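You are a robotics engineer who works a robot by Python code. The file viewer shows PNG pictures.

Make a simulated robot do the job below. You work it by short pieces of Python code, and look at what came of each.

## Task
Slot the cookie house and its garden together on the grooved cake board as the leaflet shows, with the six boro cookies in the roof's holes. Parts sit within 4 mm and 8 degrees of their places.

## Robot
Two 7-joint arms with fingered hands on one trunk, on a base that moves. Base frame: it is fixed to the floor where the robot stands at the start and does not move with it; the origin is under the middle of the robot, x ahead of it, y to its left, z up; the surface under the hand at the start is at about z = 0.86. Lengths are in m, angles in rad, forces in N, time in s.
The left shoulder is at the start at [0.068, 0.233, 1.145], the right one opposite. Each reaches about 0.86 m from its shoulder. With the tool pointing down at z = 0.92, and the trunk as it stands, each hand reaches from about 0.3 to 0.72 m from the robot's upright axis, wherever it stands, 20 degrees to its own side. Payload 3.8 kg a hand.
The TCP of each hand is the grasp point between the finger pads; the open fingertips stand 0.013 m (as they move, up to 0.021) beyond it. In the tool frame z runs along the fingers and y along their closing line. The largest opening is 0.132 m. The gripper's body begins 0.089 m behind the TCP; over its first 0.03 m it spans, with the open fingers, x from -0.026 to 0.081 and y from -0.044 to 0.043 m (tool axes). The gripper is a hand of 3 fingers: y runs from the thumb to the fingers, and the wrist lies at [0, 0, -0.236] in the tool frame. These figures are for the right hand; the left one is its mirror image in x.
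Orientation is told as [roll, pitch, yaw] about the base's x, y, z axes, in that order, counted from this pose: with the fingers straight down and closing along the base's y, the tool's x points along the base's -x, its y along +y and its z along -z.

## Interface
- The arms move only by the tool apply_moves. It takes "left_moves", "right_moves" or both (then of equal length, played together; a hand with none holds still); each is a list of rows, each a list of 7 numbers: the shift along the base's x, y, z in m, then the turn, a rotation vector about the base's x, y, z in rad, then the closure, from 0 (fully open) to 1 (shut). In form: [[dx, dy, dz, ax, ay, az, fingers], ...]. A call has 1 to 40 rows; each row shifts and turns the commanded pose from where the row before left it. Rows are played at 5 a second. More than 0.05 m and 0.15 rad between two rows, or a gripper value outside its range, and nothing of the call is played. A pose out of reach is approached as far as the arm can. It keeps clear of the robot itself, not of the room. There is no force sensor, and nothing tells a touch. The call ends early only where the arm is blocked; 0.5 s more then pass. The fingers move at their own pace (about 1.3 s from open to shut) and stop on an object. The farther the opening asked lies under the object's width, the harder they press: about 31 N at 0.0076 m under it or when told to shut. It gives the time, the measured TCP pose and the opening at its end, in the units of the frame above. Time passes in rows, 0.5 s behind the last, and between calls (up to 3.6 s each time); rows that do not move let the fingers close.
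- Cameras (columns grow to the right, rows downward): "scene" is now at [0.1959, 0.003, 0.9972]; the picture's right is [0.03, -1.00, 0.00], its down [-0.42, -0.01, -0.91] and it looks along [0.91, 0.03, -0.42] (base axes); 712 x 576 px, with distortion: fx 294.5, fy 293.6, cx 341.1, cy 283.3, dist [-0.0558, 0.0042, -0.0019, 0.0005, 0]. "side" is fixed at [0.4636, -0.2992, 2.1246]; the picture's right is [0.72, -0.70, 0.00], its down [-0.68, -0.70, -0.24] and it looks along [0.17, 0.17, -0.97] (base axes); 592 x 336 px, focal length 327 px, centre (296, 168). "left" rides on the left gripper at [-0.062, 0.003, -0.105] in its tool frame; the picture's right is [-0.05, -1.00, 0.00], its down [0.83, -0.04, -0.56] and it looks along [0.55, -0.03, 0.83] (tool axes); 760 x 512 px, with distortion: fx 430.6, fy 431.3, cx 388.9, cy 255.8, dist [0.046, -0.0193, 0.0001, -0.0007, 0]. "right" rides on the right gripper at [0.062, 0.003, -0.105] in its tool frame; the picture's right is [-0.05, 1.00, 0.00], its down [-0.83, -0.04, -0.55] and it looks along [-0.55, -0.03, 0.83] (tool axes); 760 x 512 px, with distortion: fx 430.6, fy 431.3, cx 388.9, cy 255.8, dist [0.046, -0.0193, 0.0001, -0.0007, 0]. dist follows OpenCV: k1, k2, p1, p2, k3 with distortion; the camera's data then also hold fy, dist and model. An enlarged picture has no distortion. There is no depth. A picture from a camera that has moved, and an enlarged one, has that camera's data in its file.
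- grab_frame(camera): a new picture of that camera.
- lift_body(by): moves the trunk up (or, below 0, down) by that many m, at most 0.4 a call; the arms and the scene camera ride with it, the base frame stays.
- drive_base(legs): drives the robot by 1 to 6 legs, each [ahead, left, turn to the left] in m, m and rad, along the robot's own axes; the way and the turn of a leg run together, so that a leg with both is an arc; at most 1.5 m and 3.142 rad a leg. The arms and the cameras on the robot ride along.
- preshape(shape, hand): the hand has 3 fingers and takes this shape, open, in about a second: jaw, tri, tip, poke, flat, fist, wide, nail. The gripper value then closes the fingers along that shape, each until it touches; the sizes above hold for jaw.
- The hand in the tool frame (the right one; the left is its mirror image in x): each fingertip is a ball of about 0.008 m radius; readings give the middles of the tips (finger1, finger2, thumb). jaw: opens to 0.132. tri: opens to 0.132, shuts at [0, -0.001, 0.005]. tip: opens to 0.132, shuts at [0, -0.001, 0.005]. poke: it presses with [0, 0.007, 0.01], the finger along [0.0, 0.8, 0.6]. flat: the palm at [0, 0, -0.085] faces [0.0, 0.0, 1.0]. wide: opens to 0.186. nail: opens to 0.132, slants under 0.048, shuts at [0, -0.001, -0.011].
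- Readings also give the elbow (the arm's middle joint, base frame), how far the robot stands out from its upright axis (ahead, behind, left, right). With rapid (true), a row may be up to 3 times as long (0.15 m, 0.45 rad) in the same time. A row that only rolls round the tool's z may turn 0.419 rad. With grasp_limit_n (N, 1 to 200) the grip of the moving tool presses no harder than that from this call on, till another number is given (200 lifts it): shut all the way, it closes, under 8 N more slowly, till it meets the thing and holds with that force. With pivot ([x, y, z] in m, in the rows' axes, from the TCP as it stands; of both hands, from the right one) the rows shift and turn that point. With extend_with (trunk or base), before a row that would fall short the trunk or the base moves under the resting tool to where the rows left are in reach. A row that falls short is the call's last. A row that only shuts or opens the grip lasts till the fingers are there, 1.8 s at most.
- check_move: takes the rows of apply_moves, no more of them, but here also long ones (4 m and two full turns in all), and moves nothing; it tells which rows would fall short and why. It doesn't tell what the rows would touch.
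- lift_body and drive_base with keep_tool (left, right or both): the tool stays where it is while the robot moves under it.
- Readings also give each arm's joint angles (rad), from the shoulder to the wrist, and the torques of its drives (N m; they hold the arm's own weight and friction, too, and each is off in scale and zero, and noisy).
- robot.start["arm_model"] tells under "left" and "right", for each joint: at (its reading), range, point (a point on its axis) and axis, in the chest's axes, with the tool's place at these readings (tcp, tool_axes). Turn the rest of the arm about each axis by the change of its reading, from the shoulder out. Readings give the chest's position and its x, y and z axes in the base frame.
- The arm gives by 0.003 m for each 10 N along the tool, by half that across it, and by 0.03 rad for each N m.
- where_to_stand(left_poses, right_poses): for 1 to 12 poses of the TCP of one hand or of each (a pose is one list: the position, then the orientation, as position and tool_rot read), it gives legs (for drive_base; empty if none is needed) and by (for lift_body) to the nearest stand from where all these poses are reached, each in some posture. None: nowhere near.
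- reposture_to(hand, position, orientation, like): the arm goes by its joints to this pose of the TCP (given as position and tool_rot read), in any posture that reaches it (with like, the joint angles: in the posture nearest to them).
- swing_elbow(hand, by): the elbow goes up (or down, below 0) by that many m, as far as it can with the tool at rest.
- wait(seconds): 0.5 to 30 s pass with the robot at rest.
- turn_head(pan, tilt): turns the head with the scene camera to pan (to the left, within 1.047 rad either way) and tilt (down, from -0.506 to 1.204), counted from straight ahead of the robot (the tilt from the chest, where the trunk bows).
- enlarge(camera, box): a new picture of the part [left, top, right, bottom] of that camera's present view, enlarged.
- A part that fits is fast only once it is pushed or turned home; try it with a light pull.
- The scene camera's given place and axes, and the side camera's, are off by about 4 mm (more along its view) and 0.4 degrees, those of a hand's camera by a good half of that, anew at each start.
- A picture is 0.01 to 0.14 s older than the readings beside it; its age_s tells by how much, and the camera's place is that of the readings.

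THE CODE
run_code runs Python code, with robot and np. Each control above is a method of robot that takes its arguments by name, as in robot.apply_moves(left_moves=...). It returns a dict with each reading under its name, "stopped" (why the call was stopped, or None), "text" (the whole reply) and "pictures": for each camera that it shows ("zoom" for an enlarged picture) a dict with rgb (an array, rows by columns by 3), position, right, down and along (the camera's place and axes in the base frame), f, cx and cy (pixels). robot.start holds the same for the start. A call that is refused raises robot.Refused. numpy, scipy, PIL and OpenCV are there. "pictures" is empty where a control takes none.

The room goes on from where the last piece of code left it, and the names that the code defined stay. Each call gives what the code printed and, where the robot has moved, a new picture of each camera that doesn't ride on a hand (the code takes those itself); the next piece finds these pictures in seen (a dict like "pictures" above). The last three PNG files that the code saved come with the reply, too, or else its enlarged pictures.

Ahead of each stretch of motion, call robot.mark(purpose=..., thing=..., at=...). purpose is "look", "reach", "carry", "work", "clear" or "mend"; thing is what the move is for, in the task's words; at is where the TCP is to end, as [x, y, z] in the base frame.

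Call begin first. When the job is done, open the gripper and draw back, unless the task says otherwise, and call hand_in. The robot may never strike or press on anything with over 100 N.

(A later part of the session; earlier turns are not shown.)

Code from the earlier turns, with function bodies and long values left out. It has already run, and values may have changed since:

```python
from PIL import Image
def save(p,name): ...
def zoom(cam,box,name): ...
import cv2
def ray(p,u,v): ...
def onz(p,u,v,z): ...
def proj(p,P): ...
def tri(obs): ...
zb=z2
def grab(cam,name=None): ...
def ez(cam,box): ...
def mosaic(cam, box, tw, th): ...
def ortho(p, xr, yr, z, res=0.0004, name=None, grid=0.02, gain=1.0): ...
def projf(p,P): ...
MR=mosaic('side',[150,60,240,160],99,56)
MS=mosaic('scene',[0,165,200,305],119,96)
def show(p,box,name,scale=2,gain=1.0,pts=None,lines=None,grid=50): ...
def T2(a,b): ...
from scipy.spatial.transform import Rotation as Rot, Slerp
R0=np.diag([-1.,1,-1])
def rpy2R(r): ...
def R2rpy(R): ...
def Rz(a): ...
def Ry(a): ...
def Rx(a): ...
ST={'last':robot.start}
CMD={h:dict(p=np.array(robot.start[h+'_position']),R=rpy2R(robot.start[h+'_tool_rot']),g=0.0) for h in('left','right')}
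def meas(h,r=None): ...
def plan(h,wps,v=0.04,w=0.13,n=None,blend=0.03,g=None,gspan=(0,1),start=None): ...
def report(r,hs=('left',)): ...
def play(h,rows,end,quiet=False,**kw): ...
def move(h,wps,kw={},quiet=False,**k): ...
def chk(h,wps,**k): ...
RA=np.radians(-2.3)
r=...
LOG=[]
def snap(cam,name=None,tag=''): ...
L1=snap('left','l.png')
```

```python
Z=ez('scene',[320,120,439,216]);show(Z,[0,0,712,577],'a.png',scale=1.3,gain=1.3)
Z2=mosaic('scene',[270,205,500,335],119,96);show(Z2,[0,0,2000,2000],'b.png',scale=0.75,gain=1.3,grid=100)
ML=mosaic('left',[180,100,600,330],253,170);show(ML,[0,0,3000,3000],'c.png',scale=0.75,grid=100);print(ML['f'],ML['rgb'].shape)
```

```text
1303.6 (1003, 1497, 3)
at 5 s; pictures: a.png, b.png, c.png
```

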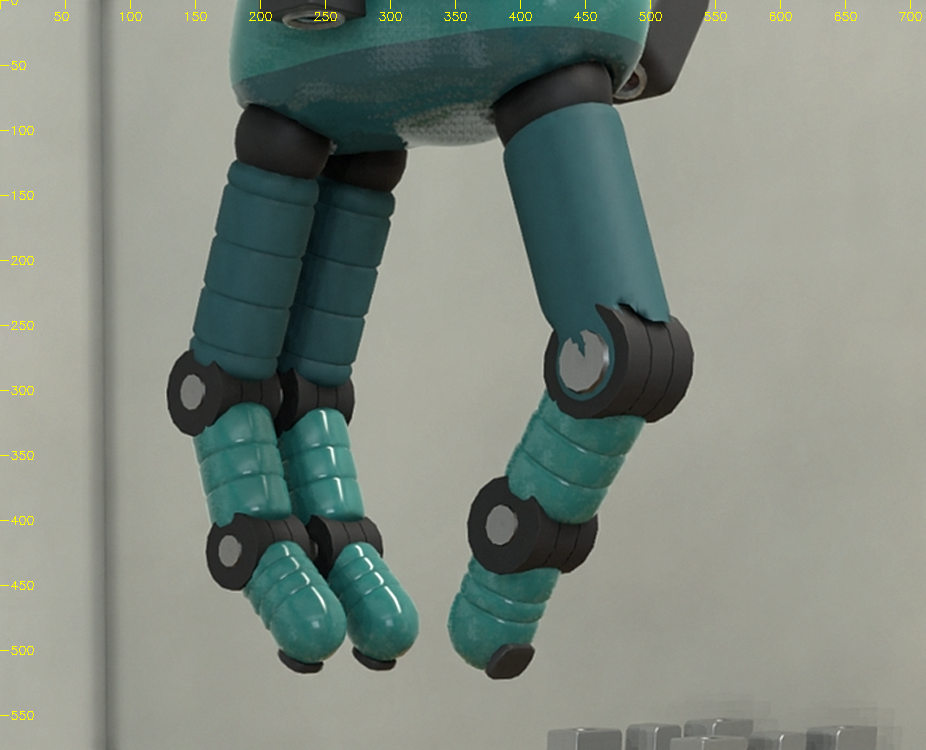

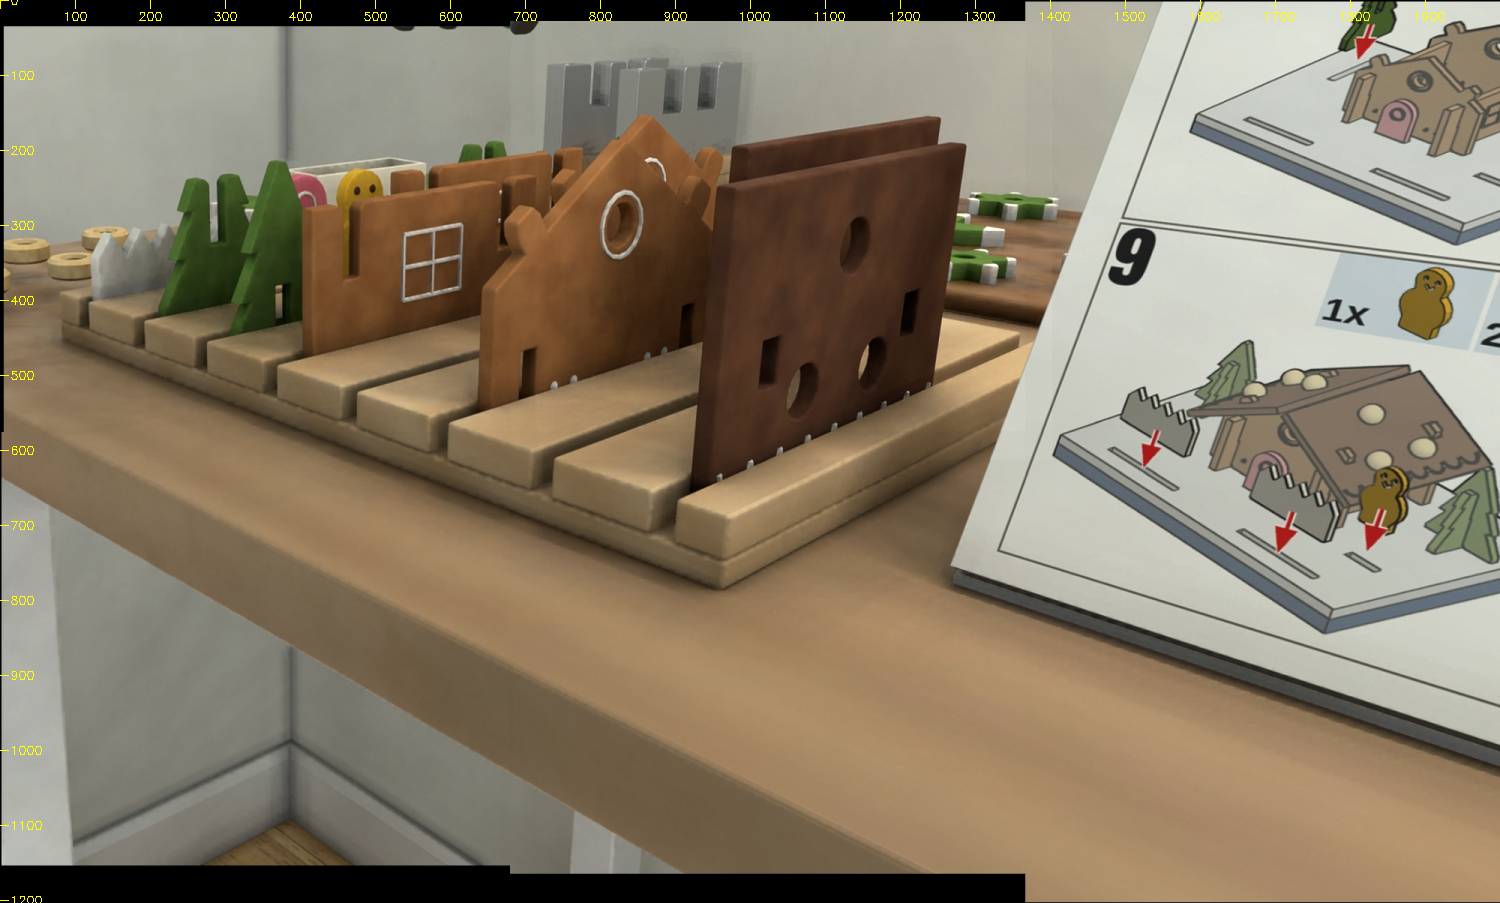

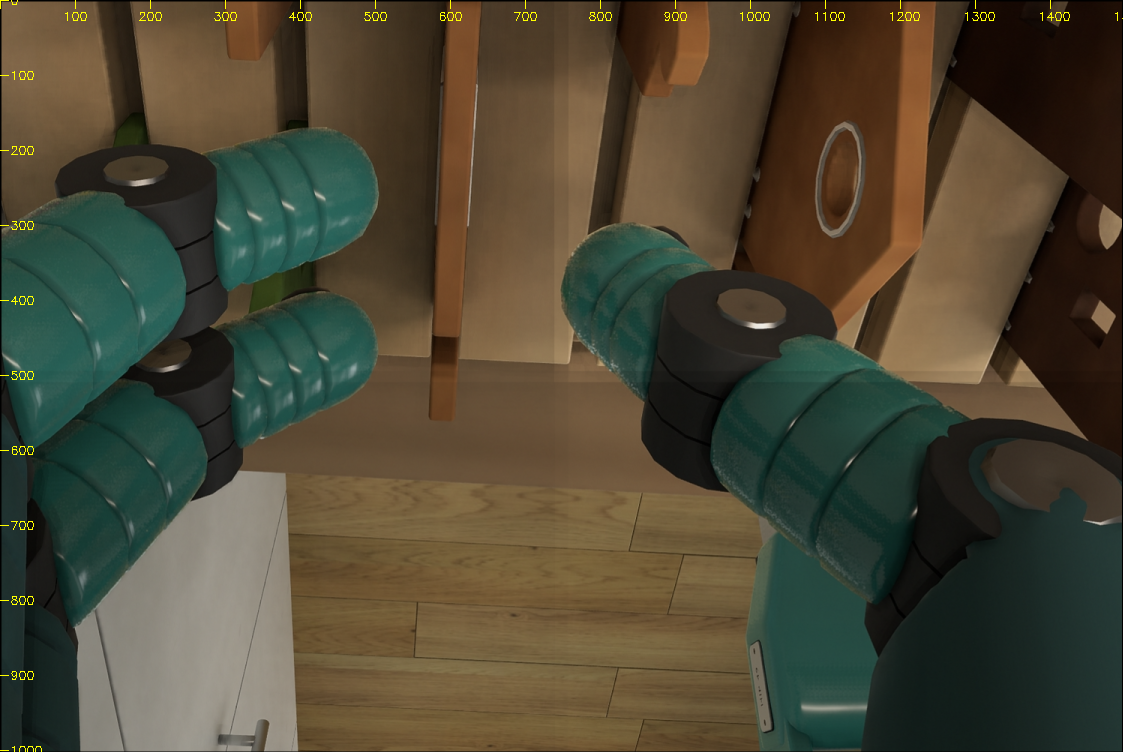

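```python
p,R=meas('left')
def onplane(pic,u,v,P0,n):
    d=ray(pic,u,v);o=np.array(pic['position']);return o+d*((np.dot(np.array(P0)-o,n))/(d@n))[...,None] if d.ndim>1 else o+d*(np.dot(np.array(P0)-o,n)/(d@n))
def tl(pic,uv,s,x): return (R.T@(onplane(pic,(uv[0]+.5)/s-.5,(uv[1]+.5)/s-.5,p+R@[x,0,0],R[:,0])-p)*1000).round(1)
tips=np.array(ST['last']['left_fingertips'])
print('tips in scene zoom',projf(Z,p+tips@R.T)*1.3,'in hand',projf(ML,p+tips@R.T)*.75)
print('scene tip f2',tl(Z,(308,622),1.3,.012),'f1',tl(Z,(381,620),1.3,-.012),'th',tl(Z,(490,630),1.3,0))
print('scene f DIP',tl(Z,(230,551),1.3,.022),'PIP',tl(Z,(192,391),1.3,.023),'MCP',tl(Z,(283,143),1.3,.012))
print('scene t DIP',tl(Z,(502,525),1.3,.011),'PIP',tl(Z,(583,360),1.3,.0125),'MCP',tl(Z,(553,110),1.3,.0))
print('hand f DIP',tl(ML,(136,170),.75,-.022),'rim',tl(ML,(57,180),.75,-.0215),'t DIP',tl(ML,(751,308),.75,-.011),'rim',tl(ML,(836,325),.75,-.0105),'t PIP',tl(ML,(1058,480),.75,-.0125))
print('hand tips f1',tl(ML,(318,190),.75,-.012),'f2',tl(ML,(325,345),.75,.012),'th',tl(ML,(622,285),.75,0))
def T3(a,b): return tri([(Z2,a[0]/0.75,a[1]/0.75),(ML,b[0]/.75,b[1]/.75)])
print('gableA apex -y', tri([(MS,414/.8,135/.8),(MR,438/1.6,562/1.6),(ML,908/.75,247/.75)]))
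print('wall near top corner -y',T3((316,210),(453,420)),'slot',T3((362,207),(459,337)))
print('rack slat corner',T3((312,391),(570,363)))
print('camera',Z2['position'],MS['position'])
```

```text
tips in scene zoom [[359.5596 648.4952]
 [281.699  649.2681]
 [462.8608 644.1366]] in hand [[311.7399 174.0061]
 [315.9005 343.7514]
 [632.3744 282.2538]]
scene tip f2 [12.  11.8 -0.4] f1 [-12.   12.9  -0.6] th [ -0.  -28.3   0.7]
scene f DIP [ 22.   25.6 -14.9] PIP [ 23.   36.6 -47.2] MCP [ 12.   21.5 -94.1]
scene t DIP [ 11.  -39.5 -19.3] PIP [ 12.5 -58.2 -47.8] MCP [ -0.  -38.3 -93.6]
hand f DIP [-22.   32.4 -17.5] rim [-21.5  39.1 -19.4] t DIP [-11.  -28.1 -19.2] rim [-10.5 -36.3 -21. ] t PIP [-12.5 -45.4 -46. ]
hand tips f1 [-12.   18.    1.7] f2 [12.  18.4  5.2] th [ -0.  -19.6   3.7]
gableA apex -y (array([0.5288, 0.3135, 0.9597]), [0.0013, 0.0023, 0.0017])
wall near top corner -y (array([0.4753, 0.3885, 0.9344]), [0.0018, 0.0018]) slot (array([0.4962, 0.3872, 0.933 ]), [0.002, 0.002])
rack slat corner (array([0.4503, 0.3592, 0.8805]), [0.0022, 0.0022])
camera [0.1687 0.0678 1.0112] [0.1959 0.003  0.9972]
at 5 s; pictures: none, as the robot has not moved
```

```python
def full(cam='left',tag='',k=2):
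    W,H={'side':(592,336),'scene':(712,576)}.get(cam,(760,512))
    tw=int(np.ceil((W+6*(k-1))/k))+1;th=int(np.ceil((H+6*(k-1))/k))+1
    m=mosaic(cam,[0,0,W-8,H-8],tw,th)
    m['state']={k:v for k,v in ST['last'].items() if k not in('pictures','text')};m['cam']=cam;m['tag']=tag;LOG.append(m);return m
H1=full('left','rack0');print(H1['f'],H1['rgb'].shape)
ortho(H1,(0.45,0.60),(0.30,0.47),0.931,res=0.0002,name='a.png',grid=0.01,gain=1.2);
ortho(H1,(0.43,0.60),(0.24,0.54),0.879,res=0.0003,name='b.png',grid=0.02,gain=1.2);
```

```text
858.9 (1005, 1488, 3)
at 5 s; pictures: a.png, b.png
```

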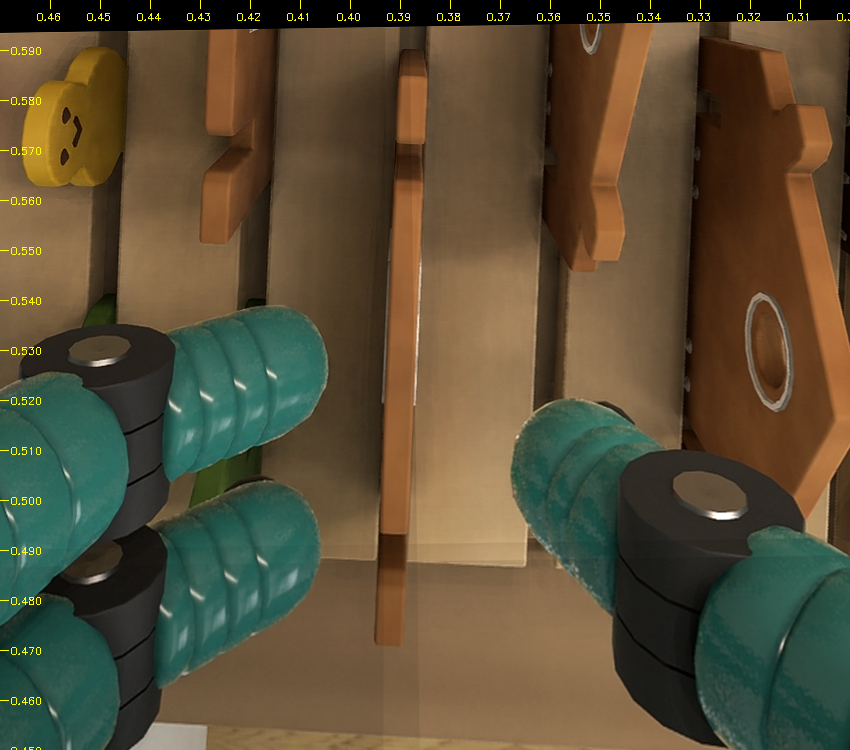

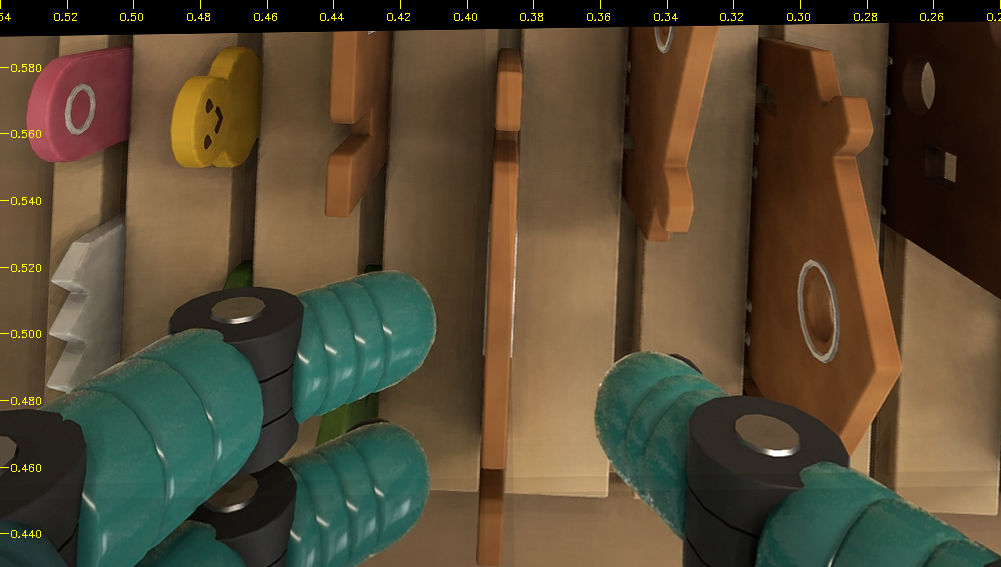

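```python
RA=np.radians(-2.2)
robot.mark(purpose='reach',thing='first side wall',at=[0.541,0.390,0.930])
r=move('left',[((0.541,0.390,0.97),rpy2R([0,0,RA])),((0.541,0.390,0.930),None)],g=0.905,gspan=(0,0.4),v=0.02)
print(r['left_fingertips'])
H2=full('left','rack1');show(H2,[300,0,1250,750],'a.png',scale=1,gain=1.2,grid=100)
Z=ez('scene',[320,180,439,276]);show(Z,[0,0,712,577],'b.png',scale=1.3,gain=1.3);
```

```text
t 6.4 stopped None base [0.0016, -0.0, 0.002]
left [0.5417 0.3893 0.9302] [-0.001, 0.002, -0.037] w 0.0119 err mm [ 0.7 -0.7  0.2] rot [-0.001  0.002  0.001] elbow [0.2617, 0.49, 1.1766] q [1.66, 1.405, -1.267, 1.47, -1.429, 1.524, -1.159]
[[-0.0123, 0.0137, 0.0054], [0.0116, 0.0141, 0.0049], [0.0, -0.0144, 0.0036]]
at 7 s; pictures: scene, side, a.png, b.png
```

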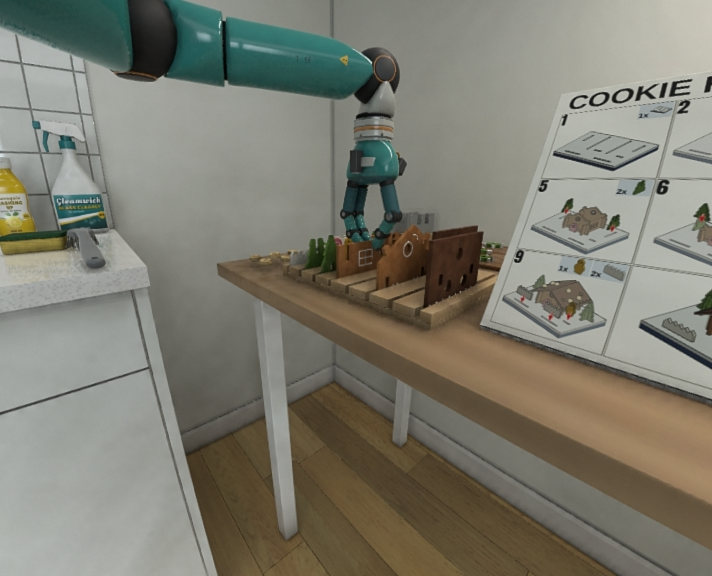

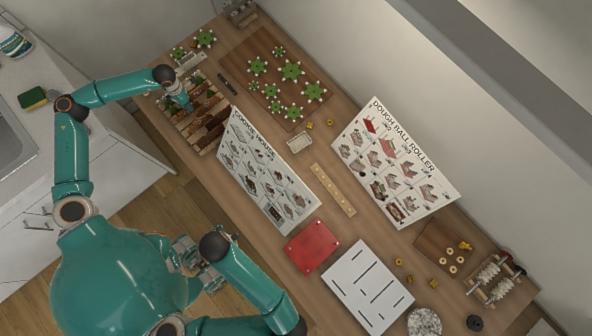

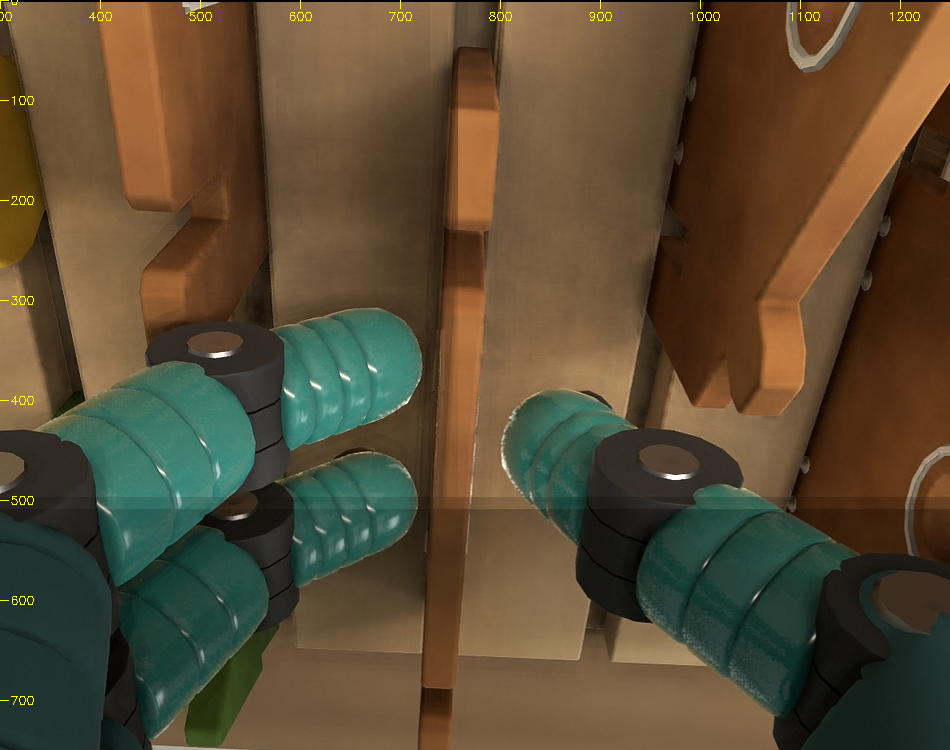

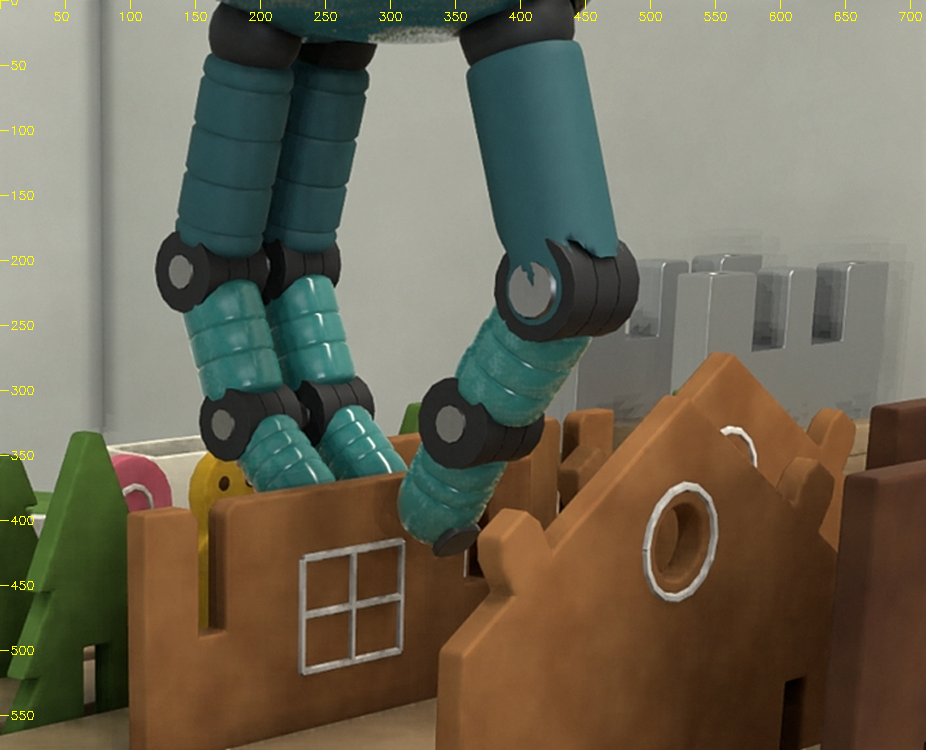

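```python
def po(pic,P): uv=projf(pic,np.array(P))[0];return (pic,uv[0],uv[1])
print('slat',tri([po(H1,(0.4513,0.3576,0.879)),(H2,880,659)]))
print('wall slot edge',tri([po(H1,(0.4933,0.3912,0.931)),(H2,741,688)]))
print('wallB corner',tri([po(H1,(0.573,0.4257,0.931)),(H2,452,209)]))
def grip(h,g,limit=None,n=1):
    rows=[[0,0,0,0,0,0,float(g)]]*n;e=dict(CMD[h]);e['g']=g
    r=play(h,rows,e,**({'grasp_limit_n':limit} if limit else {}));print(r[h+'_fingertips']);return r
r=grip('left',1.0,20)
H3=full('left','wallA gripped');show(H3,[500,0,1000,850],'a.png',scale=1,gain=1.2,grid=100);
```

```text
slat (array([0.4498, 0.3573, 0.8769]), [0.0, 0.0])
wall slot edge (array([0.49  , 0.3915, 0.926 ]), [0.0002, 0.0002])
wallB corner (array([0.573 , 0.4264, 0.929 ]), [0.0004, 0.0004])
t 8.0 stopped None base [0.0016, -0.0, 0.002]
left [0.5412 0.3897 0.9304] [0.001, 0.002, -0.037] w 0.0035 err mm [ 0.2 -0.3  0.4] rot [0.001 0.002 0.001] elbow [0.2605, 0.4923, 1.1783] q [1.66, 1.407, -1.267, 1.473, -1.429, 1.524, -1.159]
[[-0.0116, 0.0086, 0.0052], [0.0113, 0.0075, 0.0053], [0.0006, -0.0091, 0.0025]]
at 8 s; pictures: scene, side, a.png
```

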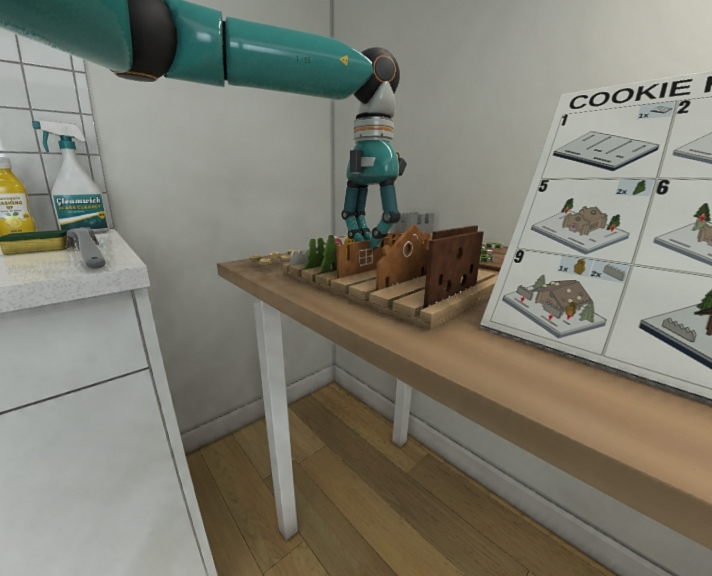

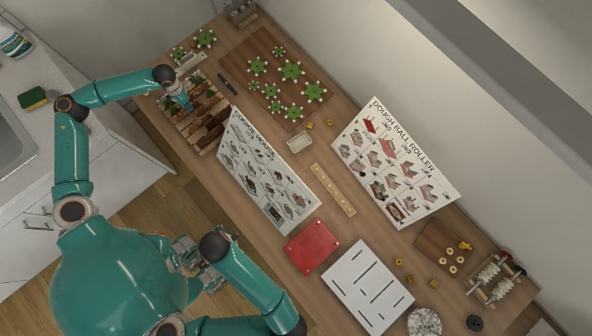

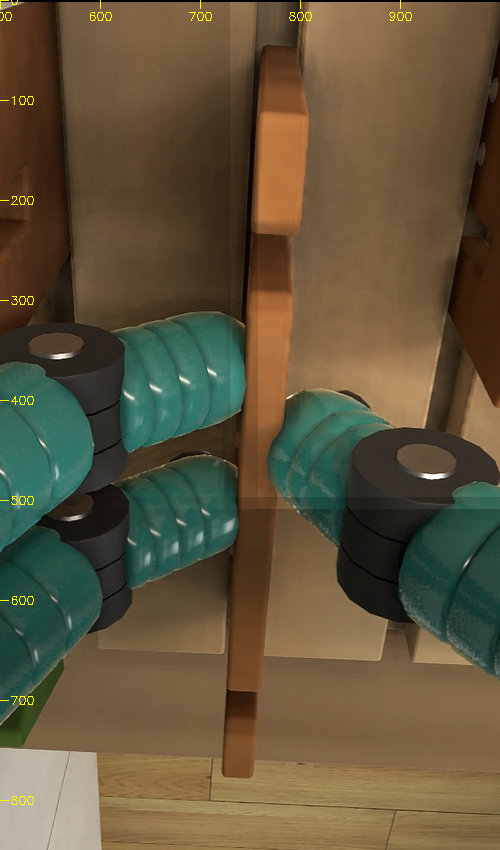

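```python
Zc=ez('scene',[320,180,439,276]);show(Zc,[80,200,480,520],'b.png',scale=2.5,gain=1.4,grid=20);
Hc=ez('left',[330,170,457,256]);show(Hc,[0,0,760,512],'a.png',scale=1,gain=1.3);
```

```text
at 8 s; pictures: b.png, a.png
```

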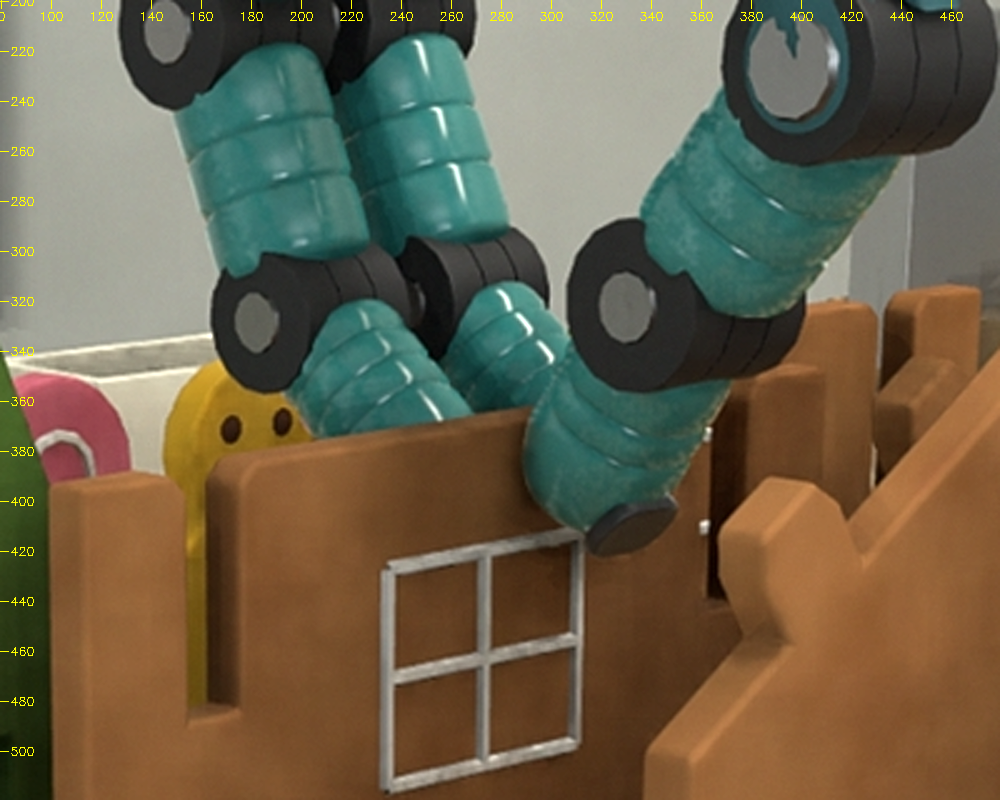

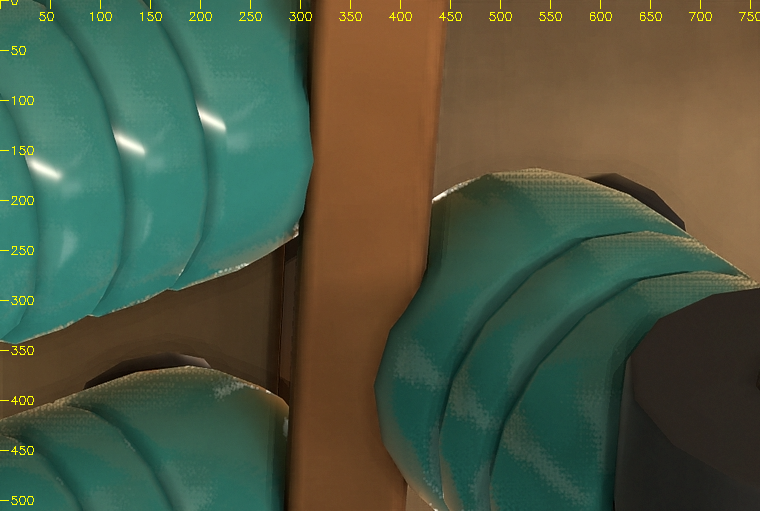

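```python
robot.mark(purpose='carry',thing='first side wall',at=[0.541,0.390,0.96])
r=move('left',[((0.541,0.390,0.96),None)],v=0.015)
print(r['left_fingertips'])
H4=full('left','wallA lifted');show(H4,[500,0,1000,850],'a.png',scale=1,gain=1.2,grid=100);
Z=ez('scene',[320,185,439,281]);show(Z,[0,0,712,577],'b.png',scale=1.3,gain=1.3);
```

```text
t 9.3 stopped None base [0.0016, -0.0, 0.002]
left [0.5412 0.3902 0.9603] [-0.001, 0.002, -0.037] w 0.0035 err mm [0.2 0.2 0.3] rot [-0.001  0.002  0.001] elbow [0.2608, 0.4914, 1.1845] q [1.705, 1.415, -1.244, 1.459, -1.415, 1.59, -1.164]
[[-0.0116, 0.0086, 0.0052], [0.0113, 0.0075, 0.0053], [0.0006, -0.0091, 0.0025]]
at 9 s; pictures: scene, side, a.png, b.png
```

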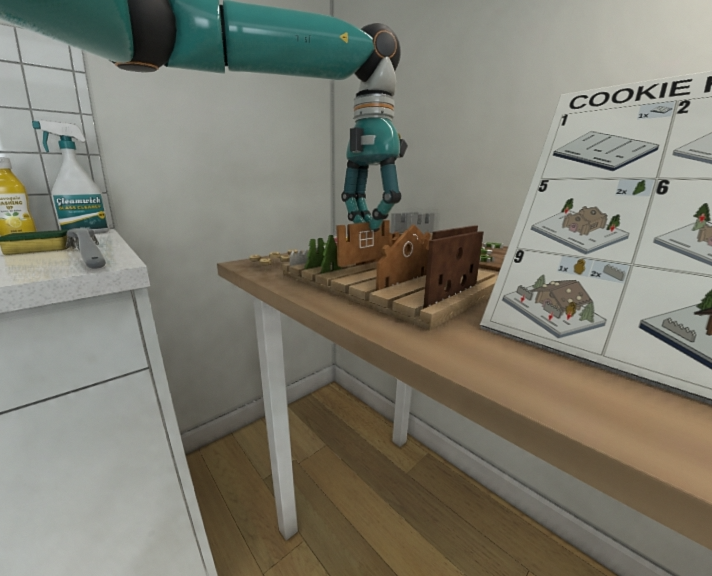

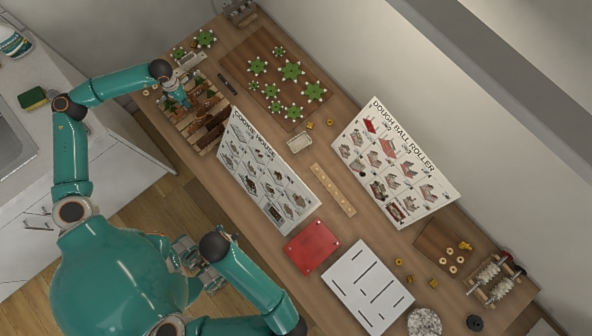

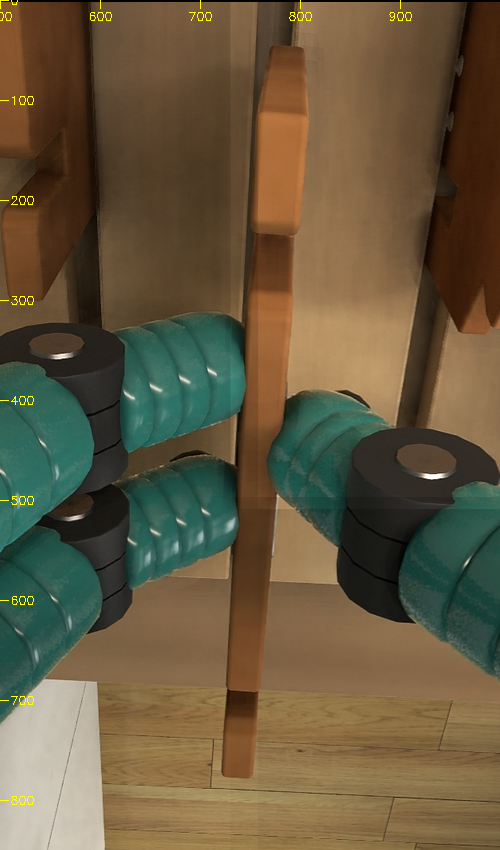

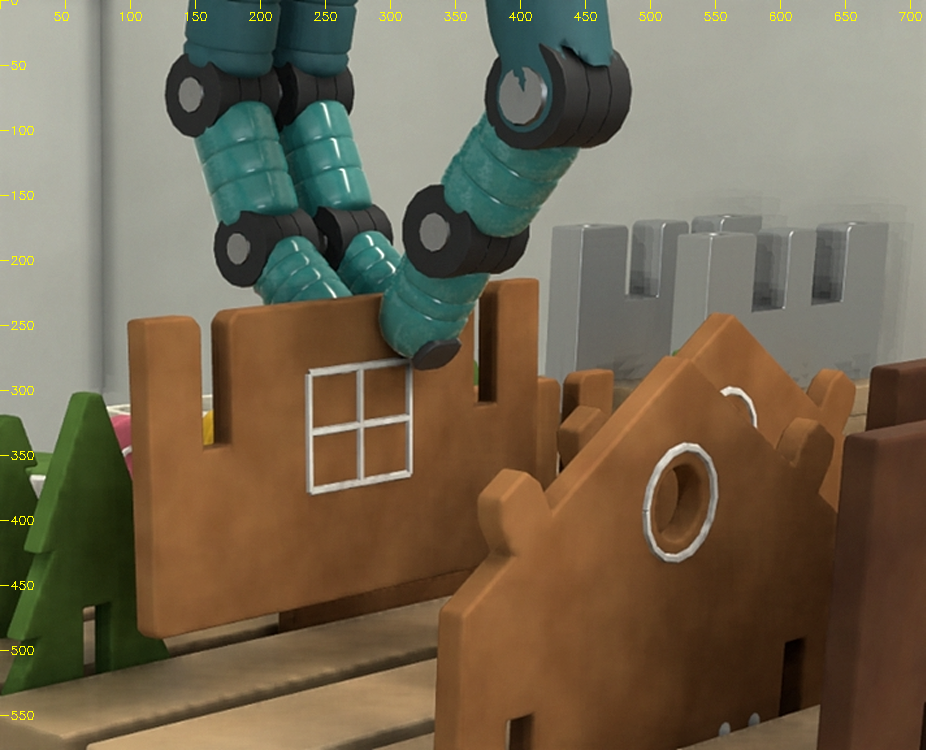

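```python
robot.mark(purpose='carry',thing='first side wall',at=[0.42,0.25,1.07])
r=move('left',[((0.541,0.390,1.05),None),((0.44,0.34,1.07),None),((0.42,0.25,1.07),None)])
robot.mark(purpose='look',thing='the way to the cake board',at=[0.42,0.25,1.07])
r=robot.turn_head(pan=-1.0,tilt=0.55);ST['last']=r
H5=full('left','wallA carried');show(H5,[500,0,1000,850],'a.png',scale=0.8,gain=1.2,grid=100);
```

```text
t 11.8 stopped None base [0.0016, -0.0, 0.002]
left [0.4204 0.2504 1.0688] [0.001, 0.002, -0.037] w 0.0035 err mm [ 0.4  0.4 -1.2] rot [0.001 0.002 0.001] elbow [0.2508, 0.483, 1.2387] q [1.993, 1.464, -1.162, 1.986, -1.168, 1.758, -0.574]
at 14 s; pictures: scene, side, a.png
```

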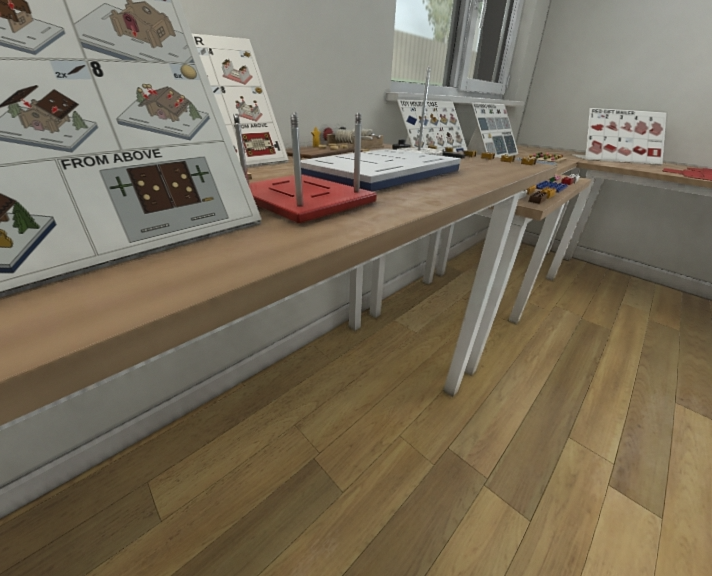

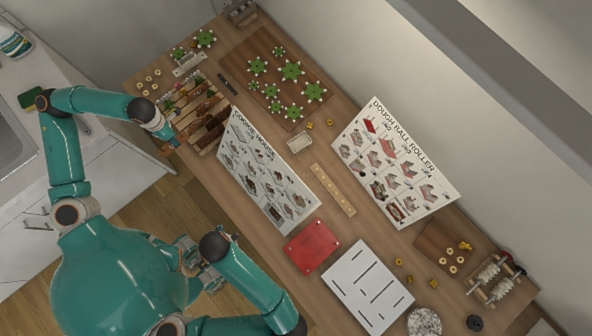

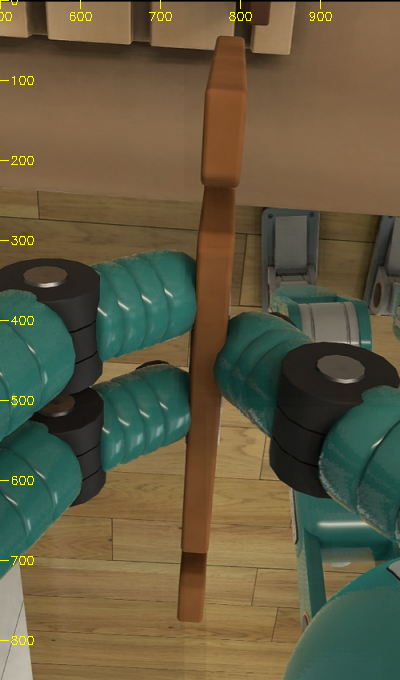

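```python
C2=seen['scene'];S2=seen['side']
print('leg',onz(C2,450,394,0))
print('post1',tri([(C2,295,114),(zb,155,163)]),'post2',tri([(C2,358,114),(zb,157,160)]))
print('post a',tri([(C2,295,114),(zb,108,103)]),'post b',tri([(C2,239,116),(zb,186,34)]))
print('disc',onz(S2,424,322,0.88))
d=ray(C2,429,68);o=C2['position'];print('pole top',o+d*((-0.83-o[1])/d[1]))
ZB0=mosaic('scene',[270,130,470,210],119,96)
def drive(tx,ty,th=0.0):
    x,y,h=ST['last']['robot x, y, heading'];d=Rz(-h)@np.array([tx-x,ty-y,0]);dt=th-h
    if abs(dt)>1e-6:
        # arc: undo the bending of the way
        s=np.sin(dt)/dt;c=(1-np.cos(dt))/dt;d=np.append(np.linalg.solve([[s,-c],[c,s]],d[:2]),0)
    r=robot.drive_base(legs=[[float(d[0]),float(d[1]),float(dt)]]);ST['last']=r
    x2,y2,h2=r['robot x, y, heading']
    for k in CMD:
        CMD[k]['p']=Rz(h2-h)@(CMD[k]['p']-[x,y,0])+[x2,y2,0];CMD[k]['R']=Rz(h2-h)@CMD[k]['R']
    report(r,('left','right'))
    if r['stopped']: print(r['text'][:500])
    return r
robot.mark(purpose='carry',thing='first side wall',at=[0.44,-0.41,1.07])
r=drive(0.02,-0.66,0.0)
r=robot.turn_head(pan=0.22,tilt=0.3);ST['last']=r
```

```text
leg [ 0.3808 -0.9136  0.    ]
post1 (array([ 0.4638, -0.3463,  0.9814]), [0.0381, 0.0381]) post2 (array([ 0.443 , -0.3774,  0.9783]), [0.0023, 0.0023])
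post a (array([ 0.448 , -0.2839,  0.9798]), [0.0014, 0.0014]) post b (array([ 0.5816, -0.292 ,  0.9767]), [0.0014, 0.0014])
disc [ 0.6125 -0.7914  0.88  ]
pole top [ 0.6124 -0.83    1.0717]
t 20.2 stopped None base [0.0177, -0.6697, 0.001]
left [ 0.4359 -0.4152  1.0691] [-0.002, 0.002, -0.037] w 0.0029 err mm [-0.4  4.9 -0.9] rot [-0.002  0.002  0.002] elbow [0.2648, -0.1778, 1.2367] q [1.991, 1.464, -1.162, 1.984, -1.168, 1.758, -0.576]
right [ 0.351  -0.8291  1.1074] [-0.001, -0.001, -0.002] w 0.1319 err mm [0.5 4.9 0.2] rot [-0.     0.    -0.001] elbow [0.3323, -1.0999, 1.2145] q [1.885, 1.169, -0.702, 2.168, 2.122, -1.969, 0.021]
at 22 s; pictures: scene, side, 081_zoom.png, 082_zoom.png
```

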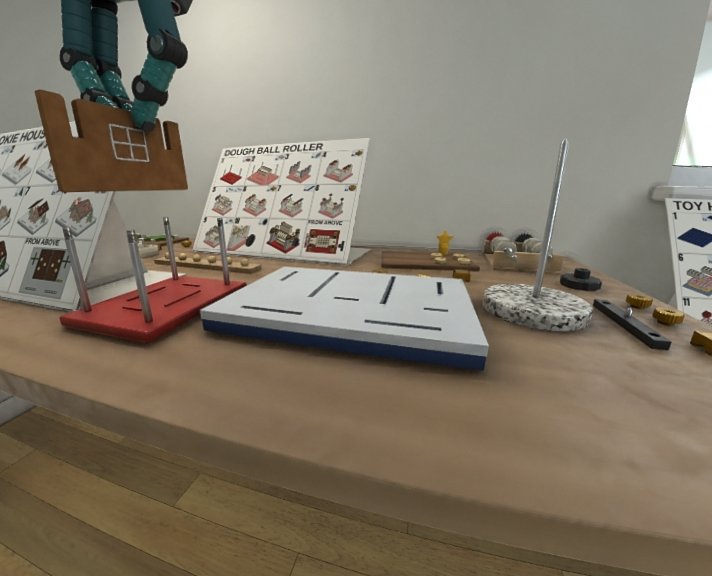

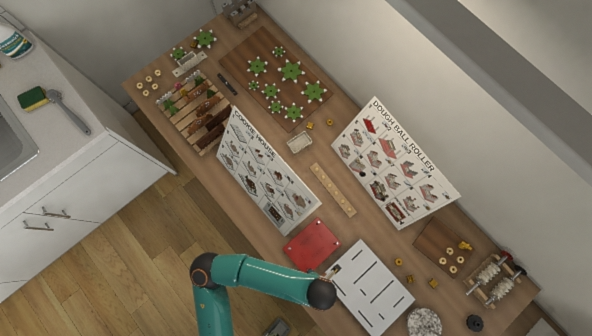

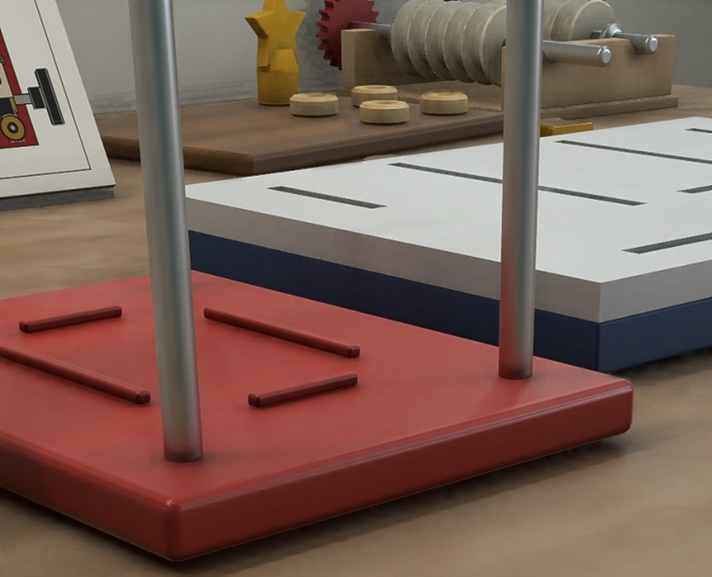

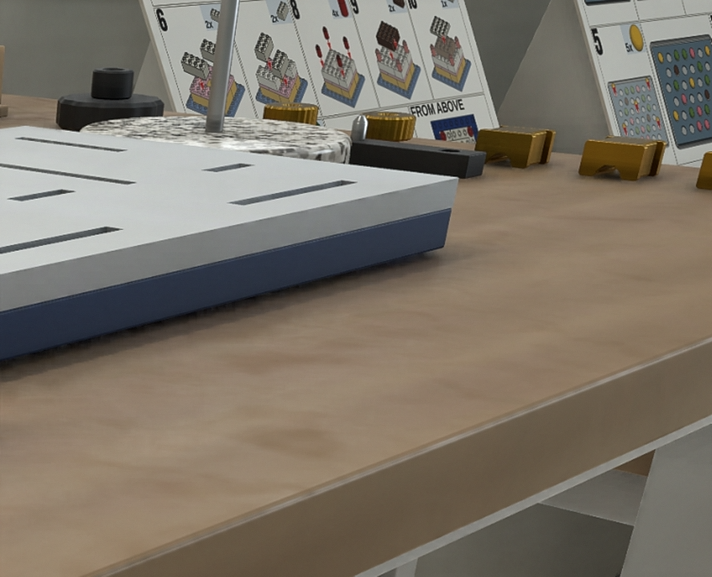

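```python
def sync():
    for h in CMD:
        p,R=meas(h);CMD[h]['p']=p
sync()
def mos(cam,box,k=3,tag=''):
    W,H={'side':(592,336),'scene':(712,576)}.get(cam,(760,512))
    m=mosaic(cam,box,int(W/k),int(H/k));m['state']={k:v for k,v in ST['last'].items() if k not in('pictures','text')};m['cam']=cam;m['tag']=tag;LOG.append(m);return m
SW=mos('scene',[15,40,200,200],3.3,'wallA held');show(SW,[0,0,2000,2000],'a.png',scale=1.3,gain=1.4)
SB=mos('scene',[195,258,495,372],5,'board0');print(SB['rgb'].shape);show(SB,[0,0,1650,700],'b.png',scale=1,gain=1.1,grid=100)
H6=full('left','wallA at board');show(H6,[0,0,1488,1005],'c.png',scale=0.6,gain=1.1,grid=100);
```

```text
(1200, 2181, 3)
at 22 s; pictures: a.png, b.png, c.png
```

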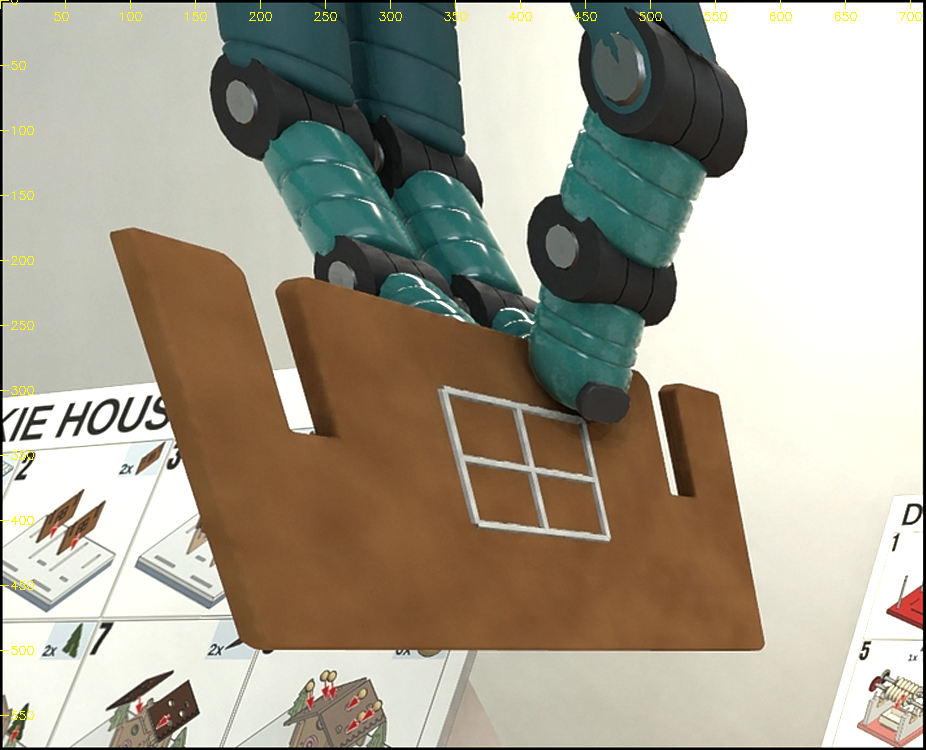

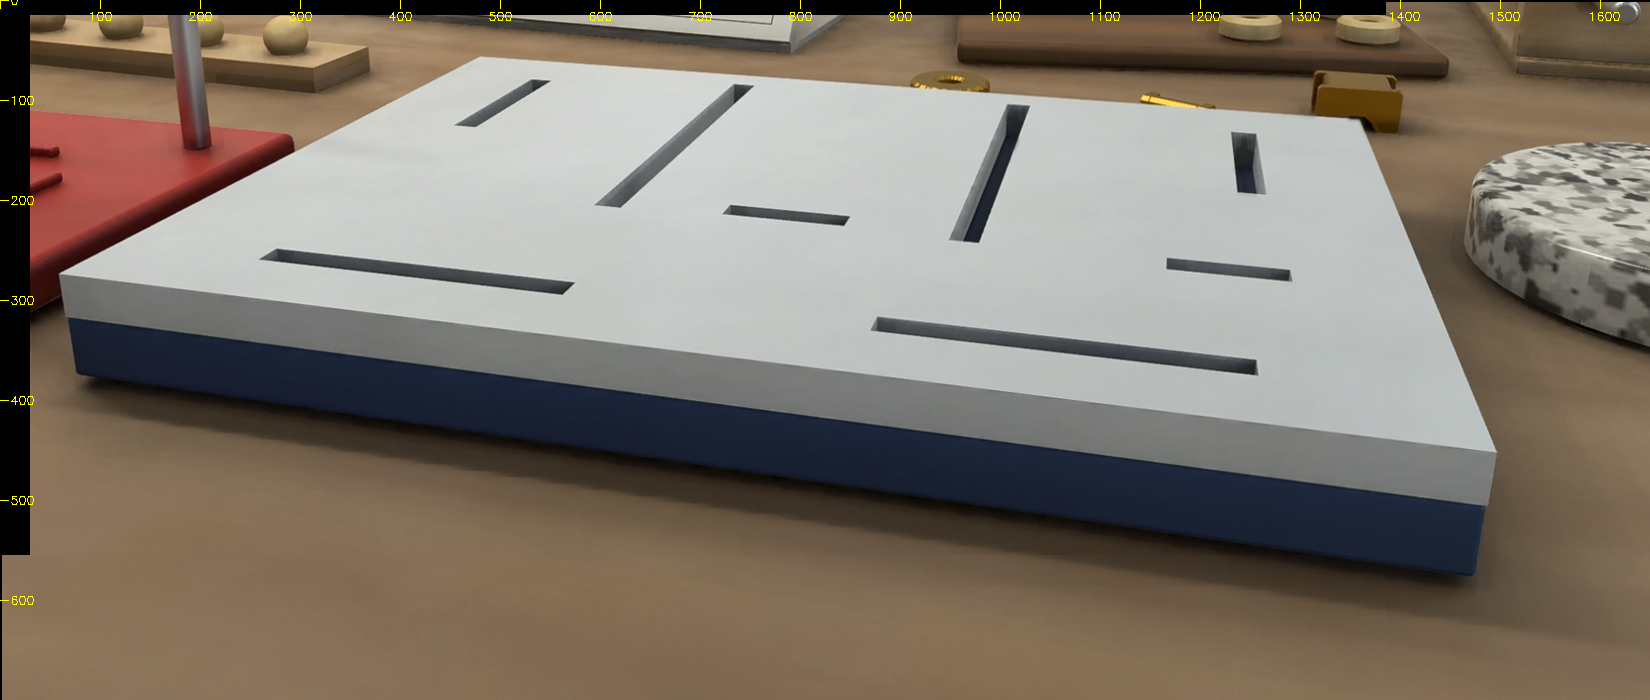

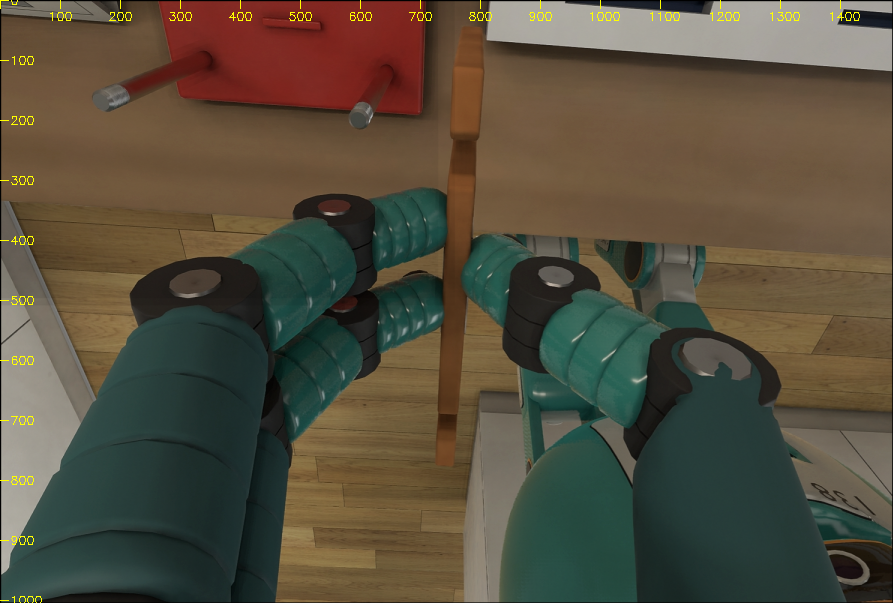

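```python
from scipy.optimize import least_squares
from scipy.ndimage import map_coordinates, gaussian_filter, gaussian_filter1d
p,R=meas('left')
for n,uv in dict(nt=(135,229),nb=(262,650),fb=(765,650),ft=(718,394),s1a=(291,430),s1b=(338,437),s2a=(670,495),s2b=(696,497),w=(532,468)).items():
    print(n,[tl(SW,uv,1.3,0)*0+ (R.T@(onplane(SW,(uv[0]+.5)/1.3-.5,(uv[1]+.5)/1.3-.5,p+R@[0,y,0],R[:,1])-p)*1000).round(1) for y in(-0.004,-0.008)])
def toolpt(pic,u,v,z):
    p,R=meas('left',pic['state']);return (R.T@(onplane(pic,u,v,p+R@[0,0,z],R[:,2])-p)*1000).round(2)
show(H6,[700,20,860,300],'a.png',scale=3.5,gain=1.4,grid=20);show(H6,[680,620,820,800],'b.png',scale=3.5,gain=1.4,grid=20);
for uv in [(60,273),(480,57),(1362,120),(1496,452)]:
    print(onz(SB,*uv,0.882),onz(SB,*uv,0.887))
```

```text
nt [array([73.2, -4. , -5.9]), array([75.7, -8. , -4.8])]
nb [array([71.9, -4. , 57.2]), array([74.4, -8. , 57.3])]
fb [array([-47.4,  -4. ,  55.2]), array([-42.9,  -8. ,  55.3])]
ft [array([-44.3,  -4. ,  -7.7]), array([-39.8,  -8. ,  -6.5])]
s1a [array([58.2, -4. , 19.8]), array([60.9, -8. , 20.5])]
s1b [array([50.6, -4. , 19.6]), array([53.5, -8. , 20.3])]
s2a [array([-23.4,  -4. ,  19.1]), array([-19.3,  -8. ,  19.8])]
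s2b [array([-31.5,  -4. ,  18.4]), array([-27.3,  -8. ,  19.2])]
w [array([12.7, -4. , 18.7]), array([16.2, -8. , 19.5])]
[ 0.4777 -0.4201  0.882 ] [ 0.4673 -0.429   0.887 ]
[ 0.6926 -0.4318  0.882 ] [ 0.6738 -0.4402  0.887 ]
[ 0.6761 -0.7343  0.882 ] [ 0.6579 -0.7308  0.887 ]
[ 0.461 -0.722  0.882] [ 0.4512 -0.719   0.887 ]
at 22 s; pictures: a.png, b.png
```

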